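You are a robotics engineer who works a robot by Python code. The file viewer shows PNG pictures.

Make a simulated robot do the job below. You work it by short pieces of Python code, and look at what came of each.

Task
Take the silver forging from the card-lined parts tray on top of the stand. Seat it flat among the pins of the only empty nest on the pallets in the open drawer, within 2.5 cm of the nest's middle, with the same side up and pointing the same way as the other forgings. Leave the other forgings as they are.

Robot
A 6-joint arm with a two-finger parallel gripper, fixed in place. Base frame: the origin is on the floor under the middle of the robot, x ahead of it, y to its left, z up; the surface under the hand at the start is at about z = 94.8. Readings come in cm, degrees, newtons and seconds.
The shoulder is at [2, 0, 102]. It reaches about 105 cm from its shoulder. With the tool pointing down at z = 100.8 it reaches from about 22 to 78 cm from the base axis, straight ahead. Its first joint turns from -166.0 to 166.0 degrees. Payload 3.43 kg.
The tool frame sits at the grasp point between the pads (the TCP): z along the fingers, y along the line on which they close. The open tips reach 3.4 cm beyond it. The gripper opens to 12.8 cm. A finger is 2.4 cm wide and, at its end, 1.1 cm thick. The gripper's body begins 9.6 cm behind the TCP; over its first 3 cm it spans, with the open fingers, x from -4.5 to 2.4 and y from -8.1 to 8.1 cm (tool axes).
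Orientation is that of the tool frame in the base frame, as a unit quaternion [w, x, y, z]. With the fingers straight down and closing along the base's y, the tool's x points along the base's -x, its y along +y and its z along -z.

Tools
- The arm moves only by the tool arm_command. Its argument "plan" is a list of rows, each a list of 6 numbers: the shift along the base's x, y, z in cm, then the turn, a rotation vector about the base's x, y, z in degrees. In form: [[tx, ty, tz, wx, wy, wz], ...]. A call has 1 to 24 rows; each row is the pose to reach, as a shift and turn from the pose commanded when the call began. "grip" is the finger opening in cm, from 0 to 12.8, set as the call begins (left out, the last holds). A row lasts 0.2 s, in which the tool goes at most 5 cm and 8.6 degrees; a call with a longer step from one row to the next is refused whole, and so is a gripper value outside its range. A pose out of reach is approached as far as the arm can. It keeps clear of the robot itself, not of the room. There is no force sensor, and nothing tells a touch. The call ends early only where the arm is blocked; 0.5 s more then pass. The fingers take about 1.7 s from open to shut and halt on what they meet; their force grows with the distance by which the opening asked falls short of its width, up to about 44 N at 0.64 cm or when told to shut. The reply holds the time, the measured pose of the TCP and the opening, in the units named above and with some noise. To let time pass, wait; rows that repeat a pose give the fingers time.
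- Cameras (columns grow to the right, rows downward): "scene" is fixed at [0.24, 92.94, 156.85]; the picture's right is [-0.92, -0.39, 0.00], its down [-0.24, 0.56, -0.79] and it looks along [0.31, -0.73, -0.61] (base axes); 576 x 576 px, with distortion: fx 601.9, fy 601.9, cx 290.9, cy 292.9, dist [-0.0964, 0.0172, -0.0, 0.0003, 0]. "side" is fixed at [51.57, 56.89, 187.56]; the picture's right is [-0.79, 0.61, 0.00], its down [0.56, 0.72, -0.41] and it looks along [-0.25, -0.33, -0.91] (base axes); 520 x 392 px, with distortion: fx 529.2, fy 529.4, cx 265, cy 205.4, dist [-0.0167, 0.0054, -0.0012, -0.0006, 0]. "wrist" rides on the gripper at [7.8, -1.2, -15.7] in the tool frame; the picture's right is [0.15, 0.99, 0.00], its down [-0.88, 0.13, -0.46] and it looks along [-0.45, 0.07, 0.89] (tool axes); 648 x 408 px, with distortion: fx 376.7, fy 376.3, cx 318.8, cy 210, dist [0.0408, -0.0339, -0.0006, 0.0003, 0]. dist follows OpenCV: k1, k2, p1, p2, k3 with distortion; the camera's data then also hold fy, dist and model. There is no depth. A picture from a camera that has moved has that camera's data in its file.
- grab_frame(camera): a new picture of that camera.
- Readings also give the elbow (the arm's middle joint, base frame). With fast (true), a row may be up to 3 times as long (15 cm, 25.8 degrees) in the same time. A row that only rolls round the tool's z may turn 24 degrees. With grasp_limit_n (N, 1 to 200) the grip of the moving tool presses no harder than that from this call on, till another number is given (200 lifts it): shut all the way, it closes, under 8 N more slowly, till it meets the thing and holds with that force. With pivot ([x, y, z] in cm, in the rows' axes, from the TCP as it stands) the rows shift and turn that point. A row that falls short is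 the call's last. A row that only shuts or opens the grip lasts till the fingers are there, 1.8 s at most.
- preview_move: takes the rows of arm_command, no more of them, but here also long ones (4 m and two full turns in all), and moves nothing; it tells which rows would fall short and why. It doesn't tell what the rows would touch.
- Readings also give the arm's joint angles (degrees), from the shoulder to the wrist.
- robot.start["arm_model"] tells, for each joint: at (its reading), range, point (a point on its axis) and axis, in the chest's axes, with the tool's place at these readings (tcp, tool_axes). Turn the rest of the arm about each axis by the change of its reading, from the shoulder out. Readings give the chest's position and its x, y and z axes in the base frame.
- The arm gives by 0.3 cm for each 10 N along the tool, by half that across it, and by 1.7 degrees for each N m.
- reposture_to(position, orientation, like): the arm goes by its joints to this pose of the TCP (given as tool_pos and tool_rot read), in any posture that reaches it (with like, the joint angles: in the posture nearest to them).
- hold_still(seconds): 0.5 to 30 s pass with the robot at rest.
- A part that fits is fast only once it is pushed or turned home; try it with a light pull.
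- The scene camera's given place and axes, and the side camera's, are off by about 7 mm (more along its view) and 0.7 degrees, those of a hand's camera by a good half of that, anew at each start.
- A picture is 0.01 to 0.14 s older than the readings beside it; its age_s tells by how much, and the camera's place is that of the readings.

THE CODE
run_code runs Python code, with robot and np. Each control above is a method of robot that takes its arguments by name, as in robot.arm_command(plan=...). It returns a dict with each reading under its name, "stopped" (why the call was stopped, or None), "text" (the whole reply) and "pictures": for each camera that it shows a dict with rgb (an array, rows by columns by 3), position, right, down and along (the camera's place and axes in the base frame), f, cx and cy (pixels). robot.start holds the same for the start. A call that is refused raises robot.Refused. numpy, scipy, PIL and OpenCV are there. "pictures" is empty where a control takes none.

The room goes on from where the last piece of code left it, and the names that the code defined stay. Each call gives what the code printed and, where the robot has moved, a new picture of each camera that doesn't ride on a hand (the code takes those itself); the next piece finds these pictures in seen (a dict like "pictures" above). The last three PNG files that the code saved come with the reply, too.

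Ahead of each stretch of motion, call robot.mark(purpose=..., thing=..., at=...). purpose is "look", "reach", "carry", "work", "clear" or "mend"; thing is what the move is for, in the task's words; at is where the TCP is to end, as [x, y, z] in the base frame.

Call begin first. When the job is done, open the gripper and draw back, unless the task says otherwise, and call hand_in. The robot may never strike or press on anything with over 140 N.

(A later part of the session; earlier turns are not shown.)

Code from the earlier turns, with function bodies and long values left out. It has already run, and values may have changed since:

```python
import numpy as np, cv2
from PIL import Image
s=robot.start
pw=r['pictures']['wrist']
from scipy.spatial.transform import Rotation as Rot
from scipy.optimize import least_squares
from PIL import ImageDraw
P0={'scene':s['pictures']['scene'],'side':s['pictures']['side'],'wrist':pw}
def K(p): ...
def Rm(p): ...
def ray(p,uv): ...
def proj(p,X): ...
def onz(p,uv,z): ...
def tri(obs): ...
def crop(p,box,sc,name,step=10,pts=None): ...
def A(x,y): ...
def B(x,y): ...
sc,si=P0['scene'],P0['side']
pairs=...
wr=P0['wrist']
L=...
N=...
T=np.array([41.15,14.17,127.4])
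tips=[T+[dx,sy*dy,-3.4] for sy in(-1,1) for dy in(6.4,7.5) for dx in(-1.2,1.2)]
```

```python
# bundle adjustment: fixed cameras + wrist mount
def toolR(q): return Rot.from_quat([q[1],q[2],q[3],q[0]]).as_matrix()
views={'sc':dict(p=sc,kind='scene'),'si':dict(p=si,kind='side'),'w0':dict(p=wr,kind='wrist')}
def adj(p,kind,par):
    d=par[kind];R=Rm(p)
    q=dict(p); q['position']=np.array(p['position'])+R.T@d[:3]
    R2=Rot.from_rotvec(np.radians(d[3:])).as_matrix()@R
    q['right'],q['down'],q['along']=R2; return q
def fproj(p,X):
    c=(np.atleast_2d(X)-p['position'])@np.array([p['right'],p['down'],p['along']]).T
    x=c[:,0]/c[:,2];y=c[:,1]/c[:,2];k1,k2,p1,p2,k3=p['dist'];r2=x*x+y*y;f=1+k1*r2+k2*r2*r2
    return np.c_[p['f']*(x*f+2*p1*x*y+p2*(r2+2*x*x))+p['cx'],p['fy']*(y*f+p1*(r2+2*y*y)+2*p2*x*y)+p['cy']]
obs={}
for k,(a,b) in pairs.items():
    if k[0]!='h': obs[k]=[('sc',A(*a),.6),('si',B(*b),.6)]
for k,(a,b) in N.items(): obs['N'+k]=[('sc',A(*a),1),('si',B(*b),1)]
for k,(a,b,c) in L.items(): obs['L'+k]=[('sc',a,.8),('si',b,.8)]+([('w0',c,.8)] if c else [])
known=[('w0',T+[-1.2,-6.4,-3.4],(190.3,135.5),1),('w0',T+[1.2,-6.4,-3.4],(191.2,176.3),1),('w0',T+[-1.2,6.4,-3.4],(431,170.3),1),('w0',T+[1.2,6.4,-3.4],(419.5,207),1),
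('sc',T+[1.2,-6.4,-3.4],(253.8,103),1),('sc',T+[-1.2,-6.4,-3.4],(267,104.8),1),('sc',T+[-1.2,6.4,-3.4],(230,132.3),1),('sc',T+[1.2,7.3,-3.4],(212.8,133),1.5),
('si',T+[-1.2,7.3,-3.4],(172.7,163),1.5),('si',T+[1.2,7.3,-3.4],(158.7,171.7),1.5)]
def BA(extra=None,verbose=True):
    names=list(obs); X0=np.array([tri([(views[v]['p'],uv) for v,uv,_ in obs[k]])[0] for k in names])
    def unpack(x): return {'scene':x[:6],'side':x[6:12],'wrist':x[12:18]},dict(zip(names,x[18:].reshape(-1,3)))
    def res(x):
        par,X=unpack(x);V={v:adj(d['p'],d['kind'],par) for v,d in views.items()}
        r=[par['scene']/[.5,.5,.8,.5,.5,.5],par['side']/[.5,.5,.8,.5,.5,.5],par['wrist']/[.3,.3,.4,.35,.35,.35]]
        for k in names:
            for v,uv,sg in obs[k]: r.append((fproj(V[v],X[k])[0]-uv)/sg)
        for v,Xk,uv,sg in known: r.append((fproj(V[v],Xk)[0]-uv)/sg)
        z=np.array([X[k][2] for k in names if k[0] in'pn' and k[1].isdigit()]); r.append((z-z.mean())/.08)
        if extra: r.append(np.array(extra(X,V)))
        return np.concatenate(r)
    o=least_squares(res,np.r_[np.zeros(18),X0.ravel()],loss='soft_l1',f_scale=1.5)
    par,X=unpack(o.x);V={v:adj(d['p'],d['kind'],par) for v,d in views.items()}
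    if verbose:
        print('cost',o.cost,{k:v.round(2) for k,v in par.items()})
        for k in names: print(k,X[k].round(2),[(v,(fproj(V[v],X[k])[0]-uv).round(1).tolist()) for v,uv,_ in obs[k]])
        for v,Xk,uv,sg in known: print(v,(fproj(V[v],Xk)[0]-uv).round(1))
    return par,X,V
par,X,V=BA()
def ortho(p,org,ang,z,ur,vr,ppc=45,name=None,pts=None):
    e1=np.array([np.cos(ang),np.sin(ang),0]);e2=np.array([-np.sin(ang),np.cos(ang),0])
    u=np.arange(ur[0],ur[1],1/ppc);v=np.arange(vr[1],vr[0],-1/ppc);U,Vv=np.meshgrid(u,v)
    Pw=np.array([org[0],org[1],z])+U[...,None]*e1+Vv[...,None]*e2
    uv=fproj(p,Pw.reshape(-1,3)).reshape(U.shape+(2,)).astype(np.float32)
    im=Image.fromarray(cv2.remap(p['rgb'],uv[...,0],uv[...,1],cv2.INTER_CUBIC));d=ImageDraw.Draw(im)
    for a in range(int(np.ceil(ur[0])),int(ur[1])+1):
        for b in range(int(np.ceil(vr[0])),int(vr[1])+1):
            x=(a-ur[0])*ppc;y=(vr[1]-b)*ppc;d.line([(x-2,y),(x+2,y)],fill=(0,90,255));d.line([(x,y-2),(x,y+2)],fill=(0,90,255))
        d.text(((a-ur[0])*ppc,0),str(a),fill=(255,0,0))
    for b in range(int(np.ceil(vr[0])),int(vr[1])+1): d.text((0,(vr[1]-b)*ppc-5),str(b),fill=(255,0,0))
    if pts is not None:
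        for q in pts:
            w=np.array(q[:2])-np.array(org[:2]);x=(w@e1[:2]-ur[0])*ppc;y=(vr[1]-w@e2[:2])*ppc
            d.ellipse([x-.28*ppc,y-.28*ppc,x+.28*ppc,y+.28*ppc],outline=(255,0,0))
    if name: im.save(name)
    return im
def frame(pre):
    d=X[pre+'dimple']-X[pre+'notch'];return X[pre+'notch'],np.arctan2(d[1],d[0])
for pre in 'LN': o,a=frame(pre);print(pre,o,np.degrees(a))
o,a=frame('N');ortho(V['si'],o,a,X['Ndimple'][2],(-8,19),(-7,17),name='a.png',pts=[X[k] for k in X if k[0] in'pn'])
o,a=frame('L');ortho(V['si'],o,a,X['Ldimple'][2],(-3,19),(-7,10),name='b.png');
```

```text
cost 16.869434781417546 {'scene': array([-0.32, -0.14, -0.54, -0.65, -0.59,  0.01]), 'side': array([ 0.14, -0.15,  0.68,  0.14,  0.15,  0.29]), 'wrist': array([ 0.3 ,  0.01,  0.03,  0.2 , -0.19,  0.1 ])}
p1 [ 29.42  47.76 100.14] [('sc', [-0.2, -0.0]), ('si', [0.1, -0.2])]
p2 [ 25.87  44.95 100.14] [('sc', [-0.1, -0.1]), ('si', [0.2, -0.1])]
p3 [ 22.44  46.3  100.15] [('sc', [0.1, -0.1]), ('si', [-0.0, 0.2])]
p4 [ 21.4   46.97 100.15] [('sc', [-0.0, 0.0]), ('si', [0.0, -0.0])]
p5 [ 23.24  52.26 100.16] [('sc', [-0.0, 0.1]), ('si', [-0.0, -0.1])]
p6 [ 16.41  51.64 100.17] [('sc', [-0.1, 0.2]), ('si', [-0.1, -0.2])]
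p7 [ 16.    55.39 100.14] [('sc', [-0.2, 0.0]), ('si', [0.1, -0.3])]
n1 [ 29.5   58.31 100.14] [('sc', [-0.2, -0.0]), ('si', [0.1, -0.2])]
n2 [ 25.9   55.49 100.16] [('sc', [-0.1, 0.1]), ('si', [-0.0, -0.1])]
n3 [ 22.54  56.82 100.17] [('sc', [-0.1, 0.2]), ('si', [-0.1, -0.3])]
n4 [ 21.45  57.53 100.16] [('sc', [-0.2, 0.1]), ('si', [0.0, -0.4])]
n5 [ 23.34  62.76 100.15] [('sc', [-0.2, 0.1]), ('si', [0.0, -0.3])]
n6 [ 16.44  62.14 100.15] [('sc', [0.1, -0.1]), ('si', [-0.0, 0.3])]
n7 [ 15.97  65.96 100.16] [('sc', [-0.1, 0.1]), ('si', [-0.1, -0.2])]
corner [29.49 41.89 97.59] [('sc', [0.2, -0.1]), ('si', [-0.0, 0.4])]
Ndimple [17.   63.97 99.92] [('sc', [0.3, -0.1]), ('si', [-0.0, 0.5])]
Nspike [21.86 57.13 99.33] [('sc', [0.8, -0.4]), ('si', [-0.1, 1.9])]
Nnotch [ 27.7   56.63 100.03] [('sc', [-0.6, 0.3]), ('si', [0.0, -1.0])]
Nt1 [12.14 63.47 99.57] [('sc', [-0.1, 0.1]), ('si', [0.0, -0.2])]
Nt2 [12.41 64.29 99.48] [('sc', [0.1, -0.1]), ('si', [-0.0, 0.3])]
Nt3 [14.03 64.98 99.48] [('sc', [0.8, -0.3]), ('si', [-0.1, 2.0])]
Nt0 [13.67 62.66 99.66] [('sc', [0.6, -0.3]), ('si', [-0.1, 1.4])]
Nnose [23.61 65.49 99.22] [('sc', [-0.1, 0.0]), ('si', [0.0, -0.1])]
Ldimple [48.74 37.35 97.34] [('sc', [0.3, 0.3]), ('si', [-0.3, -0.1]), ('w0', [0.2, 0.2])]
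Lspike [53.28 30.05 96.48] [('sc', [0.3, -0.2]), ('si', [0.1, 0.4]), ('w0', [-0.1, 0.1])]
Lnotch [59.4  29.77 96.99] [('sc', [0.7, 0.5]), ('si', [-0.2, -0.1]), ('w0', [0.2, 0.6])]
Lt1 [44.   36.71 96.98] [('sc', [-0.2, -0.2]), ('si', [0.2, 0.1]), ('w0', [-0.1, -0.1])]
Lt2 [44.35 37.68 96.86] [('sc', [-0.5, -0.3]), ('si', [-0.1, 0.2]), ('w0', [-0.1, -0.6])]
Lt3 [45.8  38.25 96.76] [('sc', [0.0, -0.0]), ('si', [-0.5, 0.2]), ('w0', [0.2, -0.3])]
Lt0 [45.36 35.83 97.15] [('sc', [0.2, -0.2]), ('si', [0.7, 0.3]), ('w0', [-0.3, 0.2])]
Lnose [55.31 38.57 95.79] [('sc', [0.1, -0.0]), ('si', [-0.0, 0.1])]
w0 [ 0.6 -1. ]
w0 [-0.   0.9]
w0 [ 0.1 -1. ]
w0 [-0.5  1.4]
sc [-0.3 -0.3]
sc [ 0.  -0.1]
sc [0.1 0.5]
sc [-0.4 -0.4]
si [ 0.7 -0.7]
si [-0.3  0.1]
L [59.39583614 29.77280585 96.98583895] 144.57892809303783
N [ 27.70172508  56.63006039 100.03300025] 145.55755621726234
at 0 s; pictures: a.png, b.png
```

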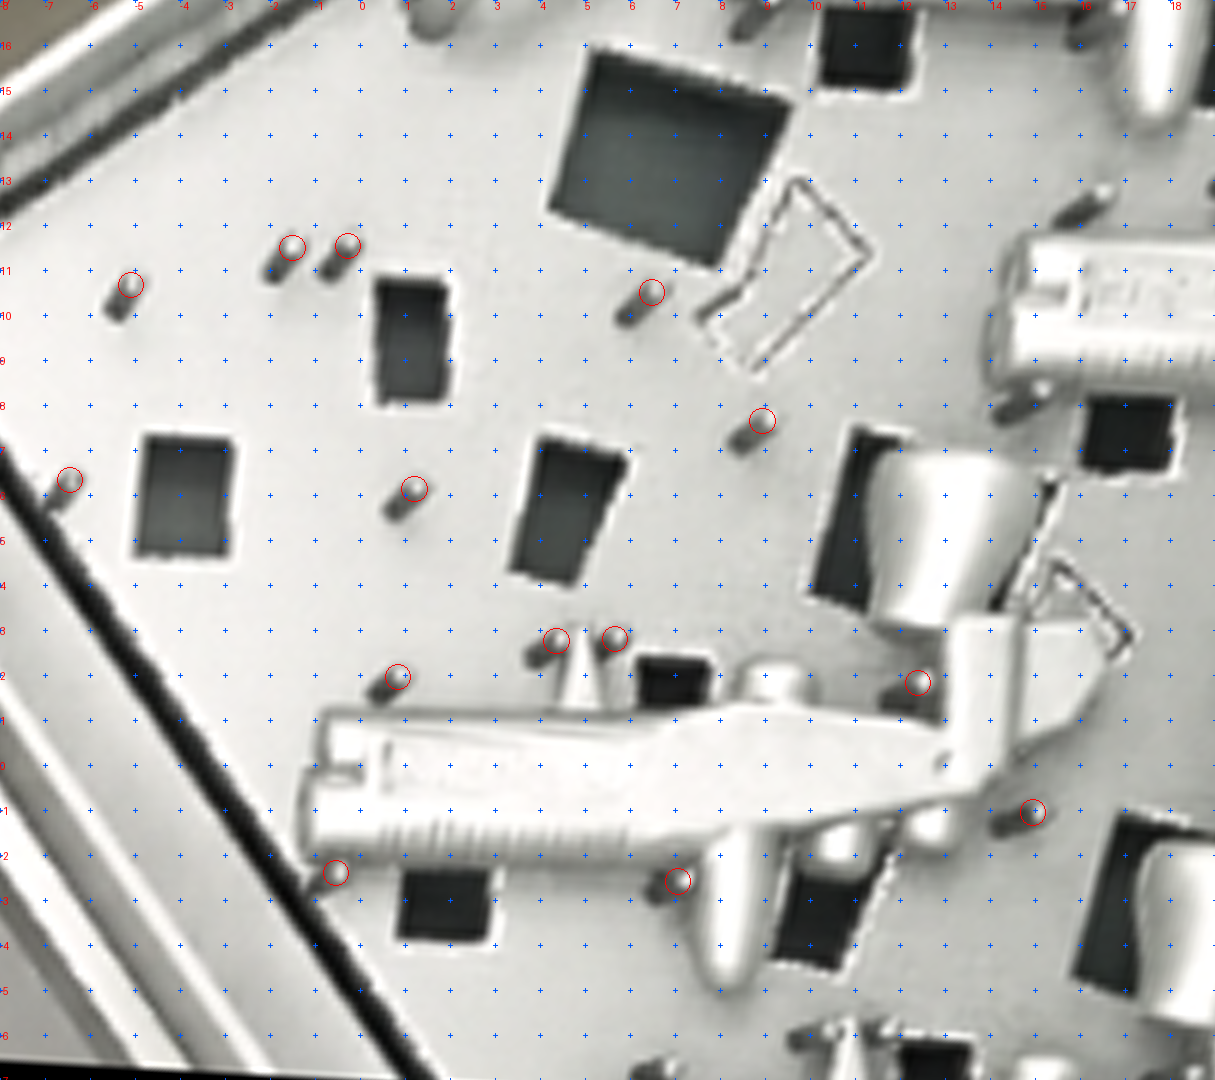

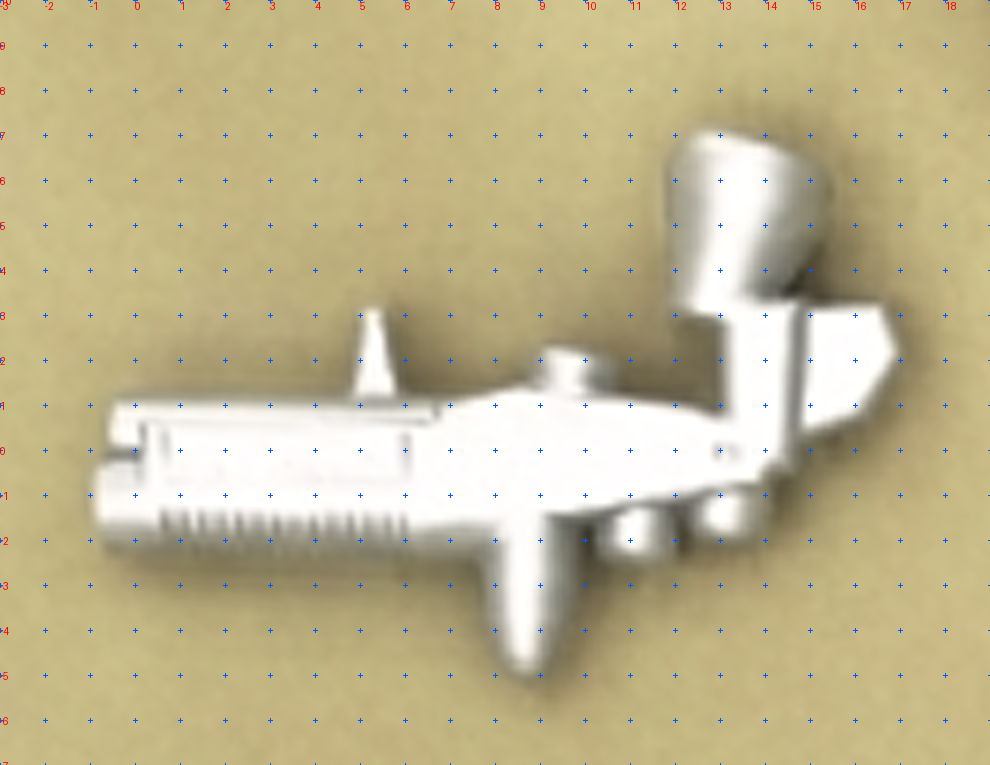

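```python
def uvw(o,a,u,v): return np.array(o[:2])+u*np.array([np.cos(a),np.sin(a)])+v*np.array([-np.sin(a),np.cos(a)])
cmd=np.array([41.15,14.17,127.4]); cmdR=toolR([0,0,1,0])
def Rtool(yaw_deg): return Rot.from_euler('z',yaw_deg-180,degrees=True).as_matrix()@toolR([0,0,1,0])   # yaw = heading of tool x
def rows_to(pos,R,n):
    w=np.degrees(Rot.from_matrix(R@cmdR.T).as_rotvec());d=np.array(pos)-cmd
    t=np.arange(1,n+1)/n;sm=(1-np.cos(np.pi*t))/2
    return [np.r_[d*k,w*k].tolist() for k in sm]
def send(rows,**kw):
    global cmd,cmdR,last
    last=robot.arm_command(plan=rows,**kw)
    cmd=cmd+np.array(rows[-1][:3]);cmdR=Rot.from_rotvec(np.radians(rows[-1][3:])).as_matrix()@cmdR
    print(last['text'],'| stopped',last['stopped'],'| cmd',cmd.round(2));return last
def grab(c): return robot.grab_frame(camera=c)['pictures'][c]
o,a=frame('L'); g=uvw(o,a,3.0,-0.45); print(g,np.degrees(a))
tgt=np.r_[g,106.5]; rows=rows_to(tgt,Rtool(np.degrees(a)),12)
print(robot.preview_move(plan=rows)['text'])
robot.mark(purpose='reach',thing='silver forging',at=[g[0],g[1],98.5])
r1=send(rows,grip=7.0)
w1=grab('wrist');sc1=grab('scene');si1=grab('side')
Image.fromarray(w1['rgb']).resize((1296,816),Image.LANCZOS).save('w1.png')
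```

```text
[57.21190346 31.87826021] 144.57892809303783
every row is in reach
t: 3.5
tool_pos: [57.16, 31.98, 106.7]
tool_rot: [0.0, 0.303, 0.953, -0.002]
width: 7.04
joint angles: [-30.1, 30.1, 0.0, 69.1, -0.1, 80.8, 65.4]
elbow: [22.12, 11.99, 134.37]
joints allow a turn about the tool's z of: [100.0, -230.0]
chest position: [0.09, 0.05, 101.97]
chest axes: [[1.0, 0.0003, -0.0004], [-0.0003, 1.0, -0.0001], [0.0004, 0.0001, 1.0]] | stopped None | cmd [ 57.21  31.88 106.5 ]
at 4 s; pictures: scene, side, w1.png
```

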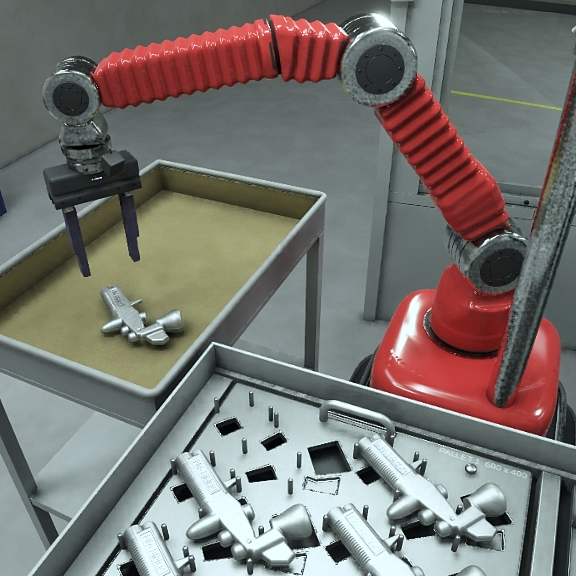

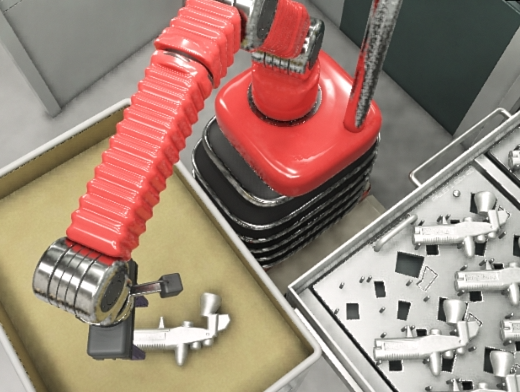

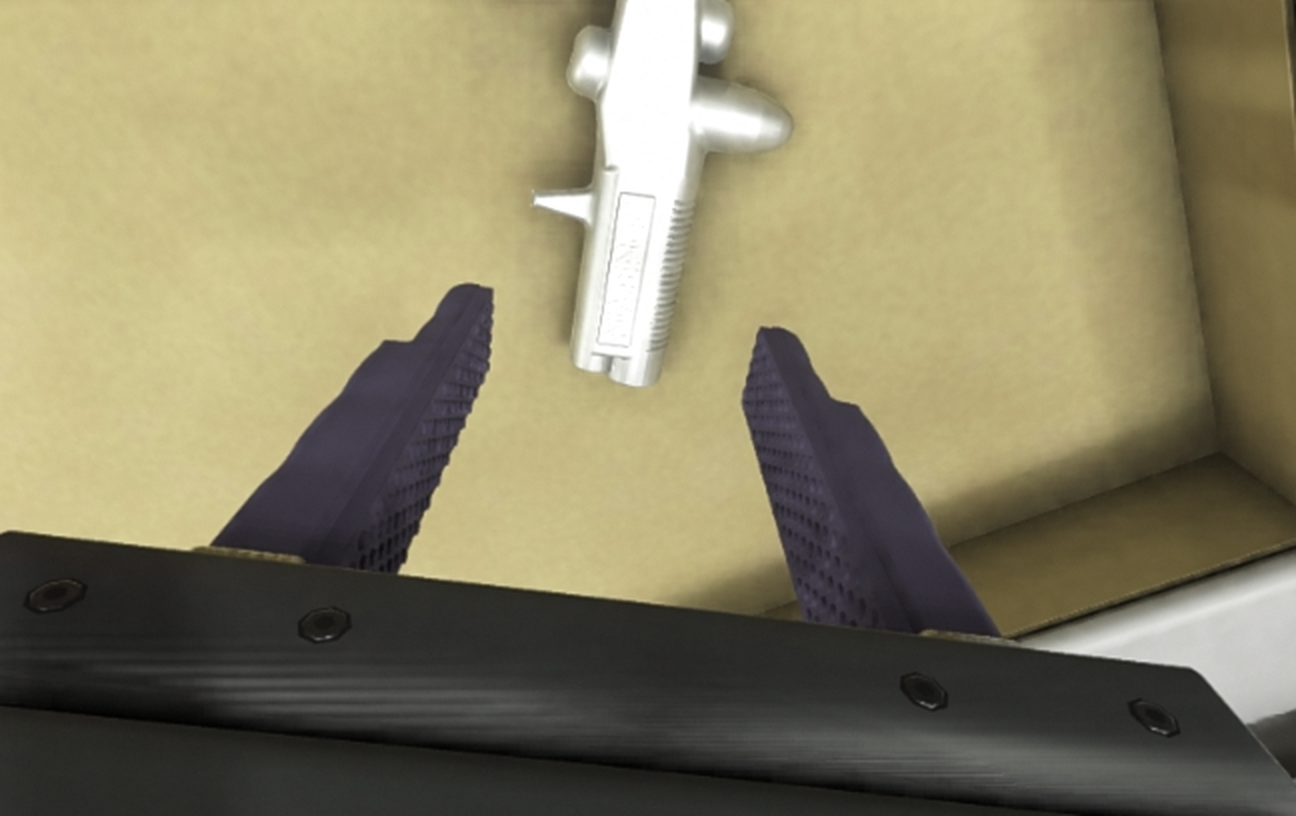

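```python
def tips_of(r,outer=False):
    R=toolR(r['tool_rot']);Tp=np.array(r['tool_pos']);h=r['width']/2+(1.1 if outer else 0)
    return np.array([Tp+R@[dx,sy*h,3.4] for sy in(-1,1) for dx in(1.2,-1.2)])
print({k:v for k,v in w1.items() if k!='rgb'})
W1=adj(w1,'wrist',par)
Lk=[k for k in X if k[0]=='L']
crop(w1,(230,0,410,210),5,'a.png',pts=np.r_[fproj(W1,[X[k] for k in Lk]),fproj(W1,tips_of(r1))])
crop(sc1,(60,220,200,360),7,'b.png',pts=fproj(V['sc'],tips_of(r1)))
o,a=frame('L');ortho(W1,o,a,96.2,(-3,13),(-7,6),ppc=70,name='c.png');
print(fproj(W1,tips_of(r1)),fproj(V['sc'],tips_of(r1)))
```

```text
{'position': array([ 50.2 ,  35.59, 122.39]), 'right': array([ 4.509e-01,  8.926e-01, -8.000e-04]), 'down': array([ 0.7943, -0.4008,  0.4566]), 'along': array([ 0.4072, -0.2066, -0.8897]), 'f': 376.7, 'cx': 318.8, 'cy': 210.0, 'fy': 376.3, 'dist': array([ 0.0408, -0.0339, -0.0006,  0.0003,  0.    ]), 'model': 'radial', 'age_s': 0.043}
[[247.03120179 146.06497251]
 [244.30401135 187.65680306]
 [378.6695139  164.95667914]
 [369.18133957 204.52920058]] [[131.72735872 263.37527627]
 [126.63670126 256.33189015]
 [ 89.00437637 276.92809516]
 [ 84.53854965 269.45213796]]
at 4 s; pictures: a.png, b.png, c.png
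```

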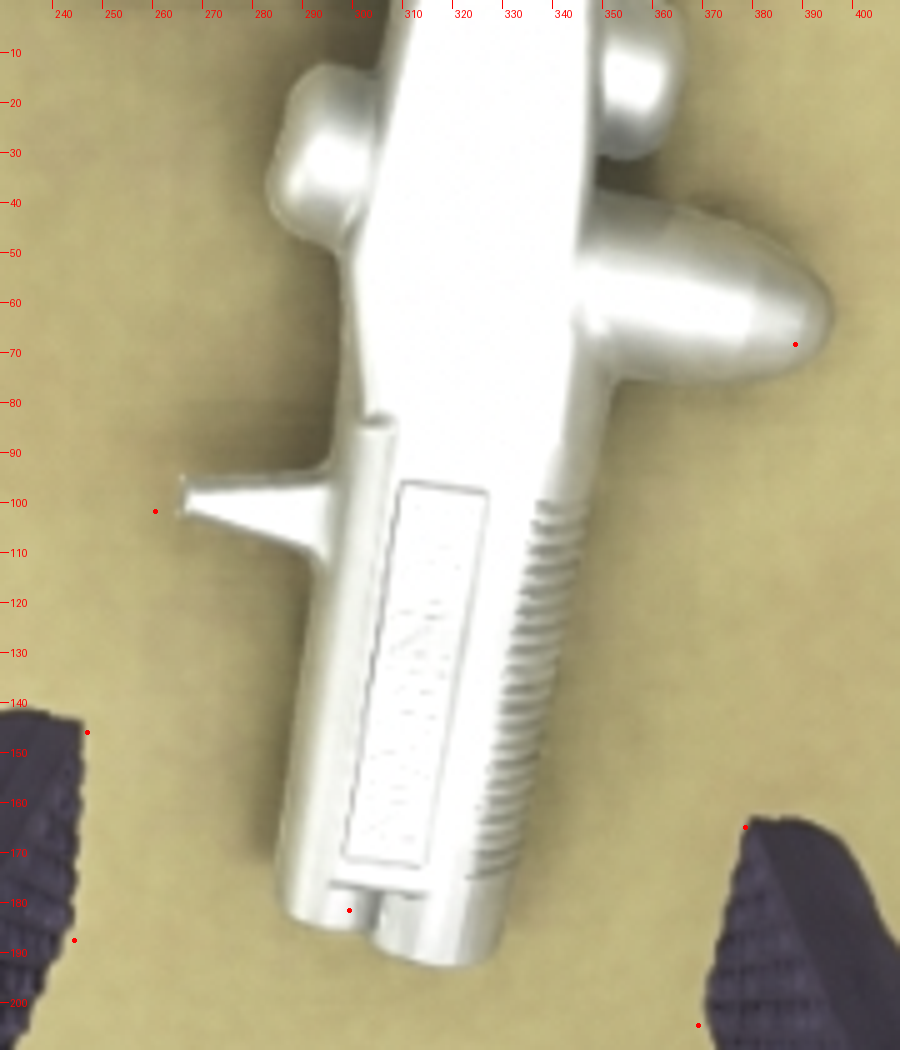

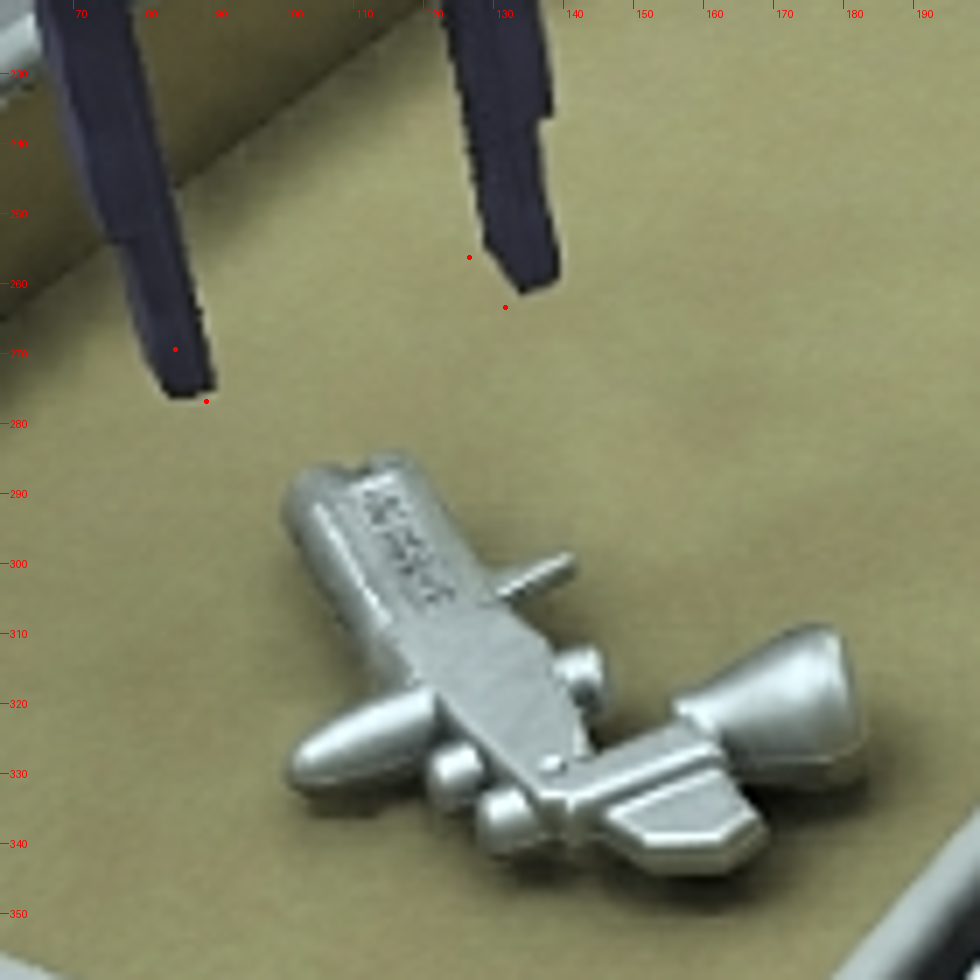

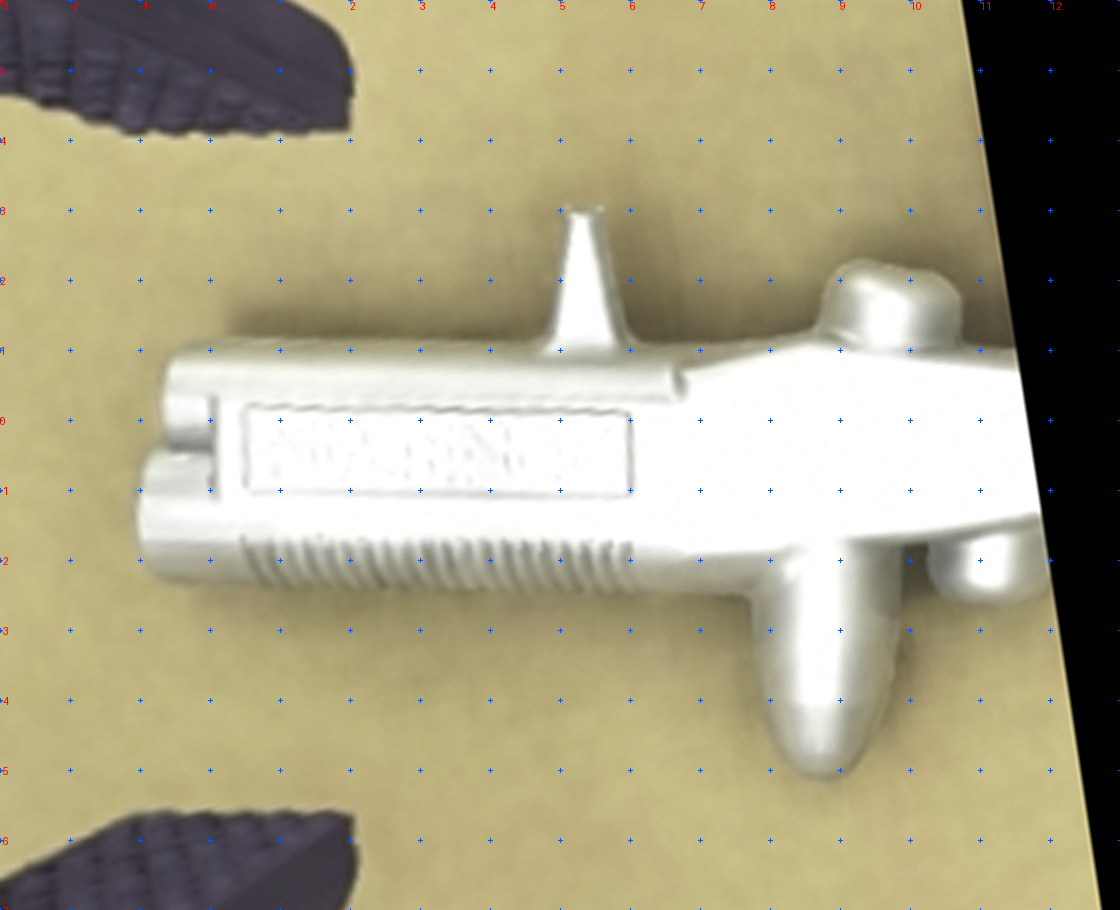

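```python
def grabavg(c,n=8):
    ps=[grab(c) for i in range(n)];q=dict(ps[-1])
    for k in('position','right','down','along'): q[k]=np.mean([p[k] for p in ps],0)
    q['sd']=np.std([p['position'] for p in ps],0)
    q['rgb']=np.mean([p['rgb'] for p in ps],0).round().astype(np.uint8);return q
w1=grabavg('wrist');print(w1['position'],w1['sd'],w1['along'])
# nominal mount from start
R0=toolR([0,0,1,0]);mt=R0.T@(wr['position']-T);mR=R0.T@Rm(wr).T;print(mt)
def tool_from(w):
    R=Rm(w).T@mR.T;return np.array(w['position'])-R@mt,R
print(tool_from(w1))
views['w1']=dict(p=w1,kind='wrist')
obs['Lspike'].append(('w1',(266,98.5),1));obs['Lnotch'].append(('w1',(305,177.8),1.2));obs['Lnose'].append(('w1',(396,62.5),1.5))
T1,R1=tool_from(w1);tp=[T1+R1@[dx,sy*3.52,3.4] for sy in(-1,1) for dx in(1.2,-1.2)]
known+= [('w1',tp[0],(246.3,143.5),1.5),('w1',tp[1],(244.5,184.5),1.5),('w1',tp[2],(379.7,163),1.5),('w1',tp[3],(370.5,201.5),1.5),('sc',tp[0],(134,261.5),.8),('sc',tp[1],(128.8,254.7),.8),('sc',tp[2],(90.3,275),.8)]
par,X,V=BA()
o,a=frame('L');print(o,np.degrees(a));ortho(V['w1'],o,a,96.1,(-3,13),(-7,6),ppc=70,name='c.png');
```

```text
[ 50.2   35.59 122.39] [7.10542736e-15 0.00000000e+00 0.00000000e+00] [ 0.4072 -0.2066 -0.8897]
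[  7.58  -1.05 -15.77]
(array([ 57.01549355,  32.04616279, 106.63430054]), array([[-8.16617837e-01,  5.77177425e-01,  1.23614732e-03],
       [ 5.77175380e-01,  8.16618516e-01, -1.66755071e-03],
       [-1.97193341e-03, -6.48277850e-04, -9.99997846e-01]]))
cost 22.6127914647351 {'scene': array([-0.02, -0.1 , -1.78, -0.45, -0.49,  0.21]), 'side': array([ 0.13, -0.22, -0.07,  0.27, -0.05,  0.58]), 'wrist': array([ 0.12,  0.04,  0.05,  0.1 , -0.65,  0.16])}
p1 [29.12 48.22 99.92] [('sc', [-0.2, -0.1]), ('si', [0.2, -0.2])]
p2 [25.53 45.36 99.92] [('sc', [-0.2, -0.1]), ('si', [0.2, -0.1])]
p3 [22.06 46.71 99.94] [('sc', [0.1, -0.1]), ('si', [0.0, 0.2])]
p4 [21.   47.38 99.94] [('sc', [-0.1, 0.0]), ('si', [0.0, -0.1])]
p5 [22.85 52.74 99.94] [('sc', [-0.0, 0.1]), ('si', [-0.0, -0.1])]
p6 [15.93 52.09 99.95] [('sc', [-0.1, 0.2]), ('si', [-0.1, -0.3])]
p7 [15.51 55.87 99.93] [('sc', [-0.2, 0.0]), ('si', [0.1, -0.3])]
n1 [29.17 58.89 99.93] [('sc', [-0.1, -0.1]), ('si', [0.1, -0.1])]
n2 [25.53 56.01 99.94] [('sc', [-0.1, 0.1]), ('si', [-0.0, -0.1])]
n3 [22.13 57.36 99.96] [('sc', [-0.1, 0.2]), ('si', [-0.1, -0.2])]
n4 [21.02 58.06 99.94] [('sc', [-0.2, 0.1]), ('si', [-0.0, -0.4])]
n5 [22.91 63.37 99.94] [('sc', [-0.1, 0.1]), ('si', [-0.0, -0.2])]
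n6 [15.93 62.71 99.94] [('sc', [0.2, -0.0]), ('si', [-0.1, 0.3])]
n7 [15.44 66.58 99.96] [('sc', [-0.0, 0.1]), ('si', [-0.2, -0.1])]
corner [29.21 42.28 97.32] [('sc', [0.2, -0.1]), ('si', [-0.0, 0.3])]
Ndimple [16.49 64.57 99.72] [('sc', [0.3, -0.1]), ('si', [-0.0, 0.5])]
Nspike [21.43 57.66 99.11] [('sc', [0.8, -0.4]), ('si', [-0.1, 1.9])]
Nnotch [27.35 57.18 99.81] [('sc', [-0.6, 0.2]), ('si', [0.0, -0.9])]
Nt1 [11.57 64.05 99.38] [('sc', [-0.1, 0.1]), ('si', [0.0, -0.2])]
Nt2 [11.84 64.88 99.29] [('sc', [0.1, -0.1]), ('si', [-0.0, 0.3])]
Nt3 [13.48 65.59 99.29] [('sc', [0.8, -0.3]), ('si', [-0.1, 2.1])]
Nt0 [13.12 63.24 99.47] [('sc', [0.6, -0.3]), ('si', [-0.1, 1.4])]
Nnose [23.17 66.14 99.01] [('sc', [-0.0, 0.0]), ('si', [0.0, -0.0])]
Ldimple [48.7  37.77 97.02] [('sc', [0.3, 0.3]), ('si', [-0.4, -0.1]), ('w0', [0.2, 0.2])]
Lspike [53.31 30.42 96.12] [('sc', [0.3, -0.1]), ('si', [0.1, 0.5]), ('w0', [0.0, 0.1]), ('w1', [-0.1, 0.1])]
Lnotch [59.47 30.19 96.6 ] [('sc', [0.7, 0.7]), ('si', [-0.0, 0.1]), ('w0', [0.4, 0.6]), ('w1', [-0.4, 0.5])]
Lt1 [43.91 37.1  96.65] [('sc', [-0.2, -0.2]), ('si', [0.1, 0.1]), ('w0', [-0.1, -0.2])]
Lt2 [44.26 38.08 96.53] [('sc', [-0.5, -0.3]), ('si', [-0.2, 0.2]), ('w0', [-0.0, -0.7])]
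Lt3 [45.73 38.66 96.43] [('sc', [-0.0, -0.0]), ('si', [-0.6, 0.2]), ('w0', [0.2, -0.4])]
Lt0 [45.29 36.21 96.82] [('sc', [0.2, -0.2]), ('si', [0.6, 0.3]), ('w0', [-0.2, 0.1])]
Lnose [55.22 39.15 95.59] [('sc', [-0.0, -0.1]), ('si', [0.7, 0.2]), ('w1', [-0.4, 0.6])]
w0 [ 0.7 -1.2]
w0 [-0.2  0.9]
w0 [ 0.3 -0.7]
w0 [-0.5  1.7]
sc [-0.1 -0.5]
sc [ 0.  -0.2]
sc [0.4 0.2]
sc [ 0.1 -0.8]
si [ 0.1 -1.5]
si [-0.8 -0.8]
w1 [ 1.2 -0.8]
w1 [-0.   0.1]
w1 [-0.5 -0.9]
w1 [-1.   0.4]
sc [-0.5  0.3]
sc [-0.4  0.1]
sc [ 1. -0.]
[59.4685627  30.19155101 96.60073762] 144.8832051660113
at 4 s; pictures: c.png
```

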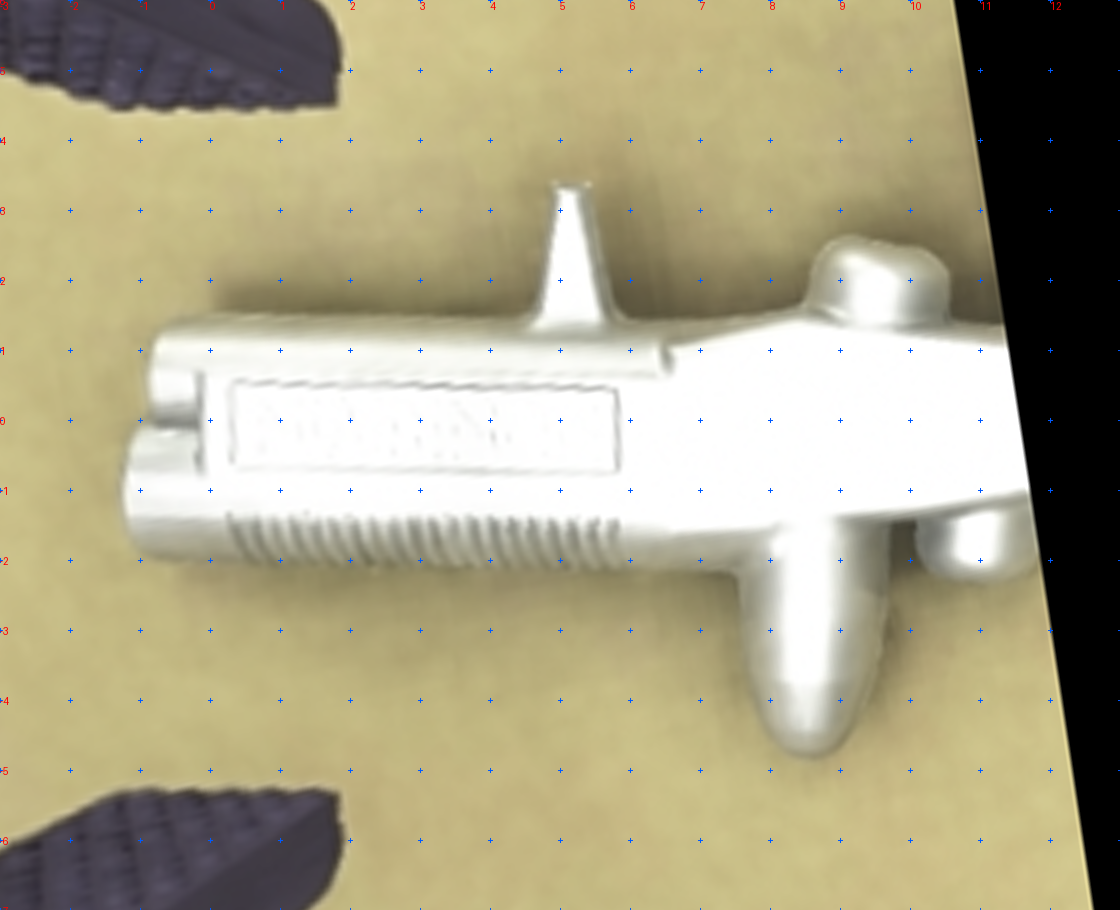

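```python
def montage(items,name,sc_=10,h=16,cols=4):
    ims=[]
    for p,(x,y) in items:
        ims.append(crop(p,(int(x)-h,int(y)-h,int(x)+h,int(y)+h),sc_,'/tmp/t.png',step=5))
    W=2*h*sc_;M=Image.new('RGB',(W*cols,W*((len(ims)+cols-1)//cols)))
    for i,im in enumerate(ims): M.paste(im,((i%cols)*W,(i//cols)*W))
    M.save(name)
for nm,p,uv in [('sc',sc,(162,190)),('w0',wr,(131,9)),('w0',wr,(143,279)),('w0',wr,(611,99)),('w1',w1,(610,226)),('si',si,(311,352))]:
    print(nm,uv,onz(V[nm],uv,94.8).round(2))
montage([(sc,(162,190)),(wr,(143,279)),(wr,(131,16)),(si,(135,125)),(wr,(611,99)),(si,(300,355)),(w1,(610,226)),(sc,(150,392))],'a.png')
crop(w1,(280,70,350,200),8,'b.png',step=5)
crop(sc,(165,440,325,576),8,'c.png');
```

```text
sc (162, 190) [73.18 -6.75 94.8 ]
w0 (131, 9) [36.26 -7.14 94.8 ]
w0 (143, 279) [74.26 -7.92 94.8 ]
w0 (611, 99) [37.21 51.13 94.8 ]
w1 (610, 226) [75.4  50.67 94.8 ]
si (311, 352) [36.21 50.7  94.8 ]
at 4 s; pictures: a.png, b.png, c.png
```

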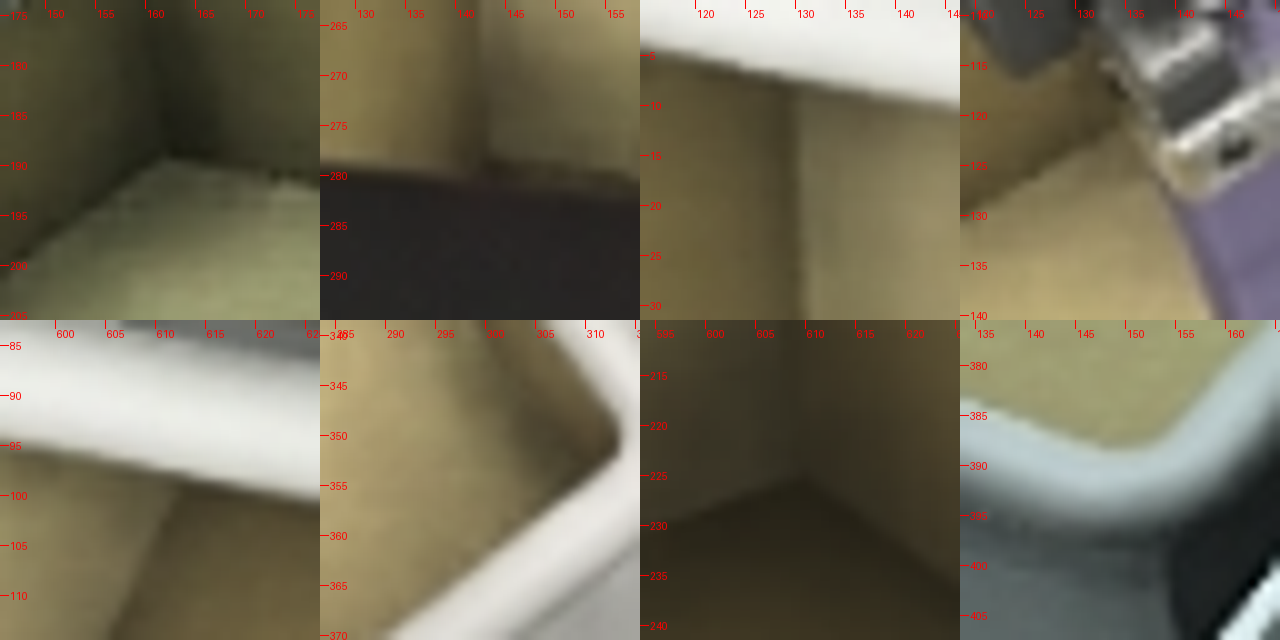

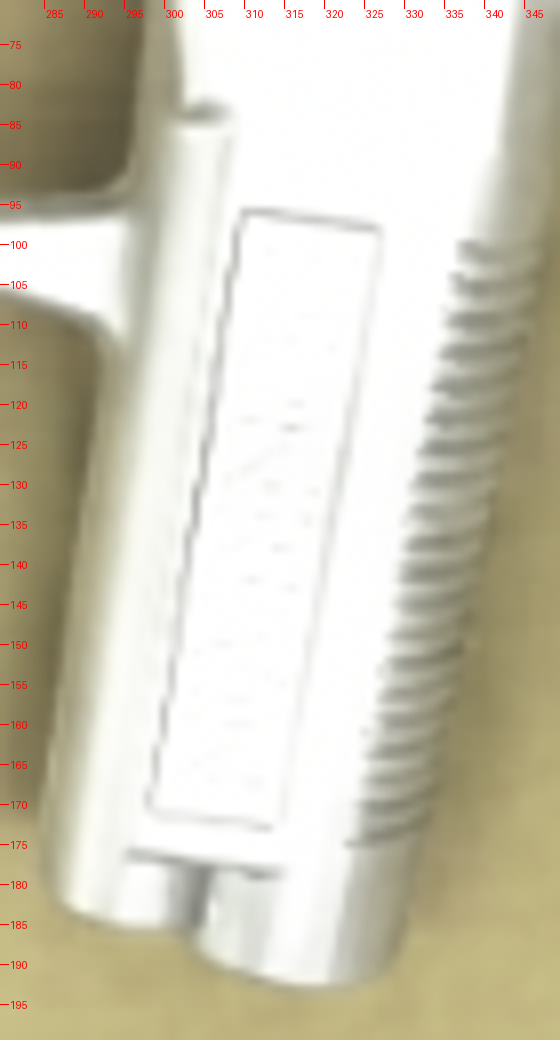

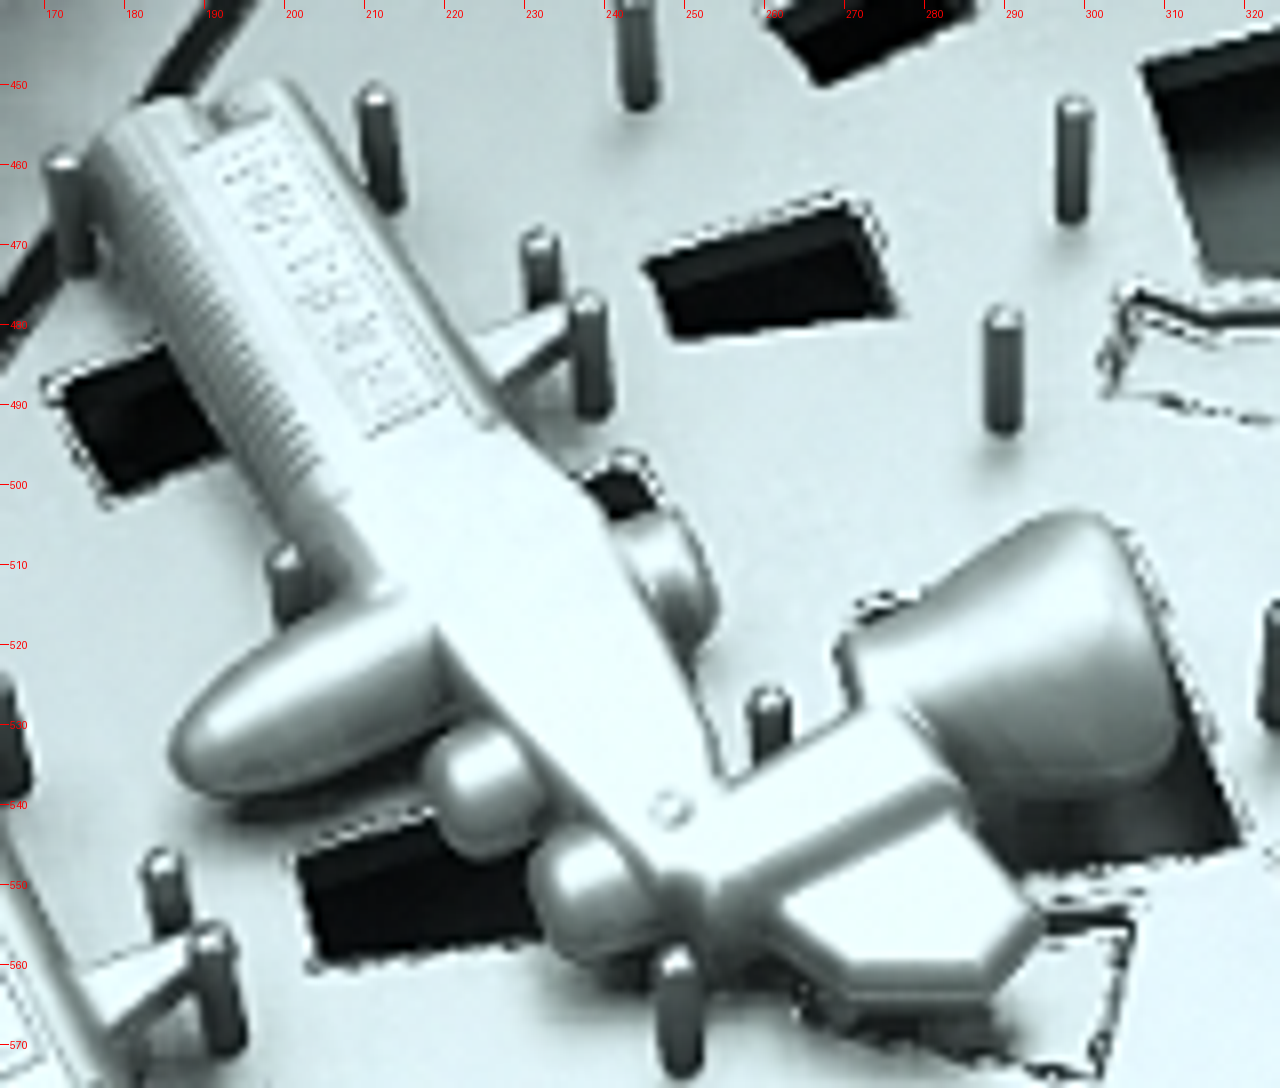

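```python
o,a=frame('L');yaw=144.0
uh=np.array([np.cos(np.radians(yaw)),np.sin(np.radians(yaw)),0])
Rg=Rot.from_rotvec(np.radians(3)*uh).as_matrix()@Rtool(yaw)
c=np.r_[uvw(o,a,2.8,-0.3),95.8];G=c-Rg[:,2]*2.72
print(G,G-T1)
tgt=cmd+(G-T1)
robot.mark(purpose='reach',thing='silver forging',at=tgt.round(2).tolist())
r2=send(rows_to(tgt,Rg,6),grip=5.6)
w2=grabavg('wrist',3);sc2=grabavg('scene',3)
crop(w2,(200,0,460,260),4,'a.png');crop(sc2,(70,250,200,360),8,'b.png');print(tool_from(w2)[0])
```

```text
[57.43446251 32.16279813 98.51627233] [ 0.41896896  0.11663534 -8.1180282 ]
t: 5.1
tool_pos: [57.65, 32.0, 98.53]
tool_rot: [-0.008, 0.306, 0.952, -0.022]
width: 5.64
joint angles: [-30.3, 34.5, 0.0, 73.9, -1.0, 74.1, 66.4]
elbow: [24.09, 12.63, 132.72]
joints allow a turn about the tool's z of: [100.0, -240.0]
chest position: [0.09, 0.05, 101.97]
chest axes: [[1.0, 0.0003, -0.0004], [-0.0003, 1.0, -0.0001], [0.0004, 0.0001, 1.0]] | stopped None | cmd [57.63 31.99 98.38]
[57.33960558 32.03870365 98.50127208]
at 5 s; pictures: scene, side, a.png, b.png
```

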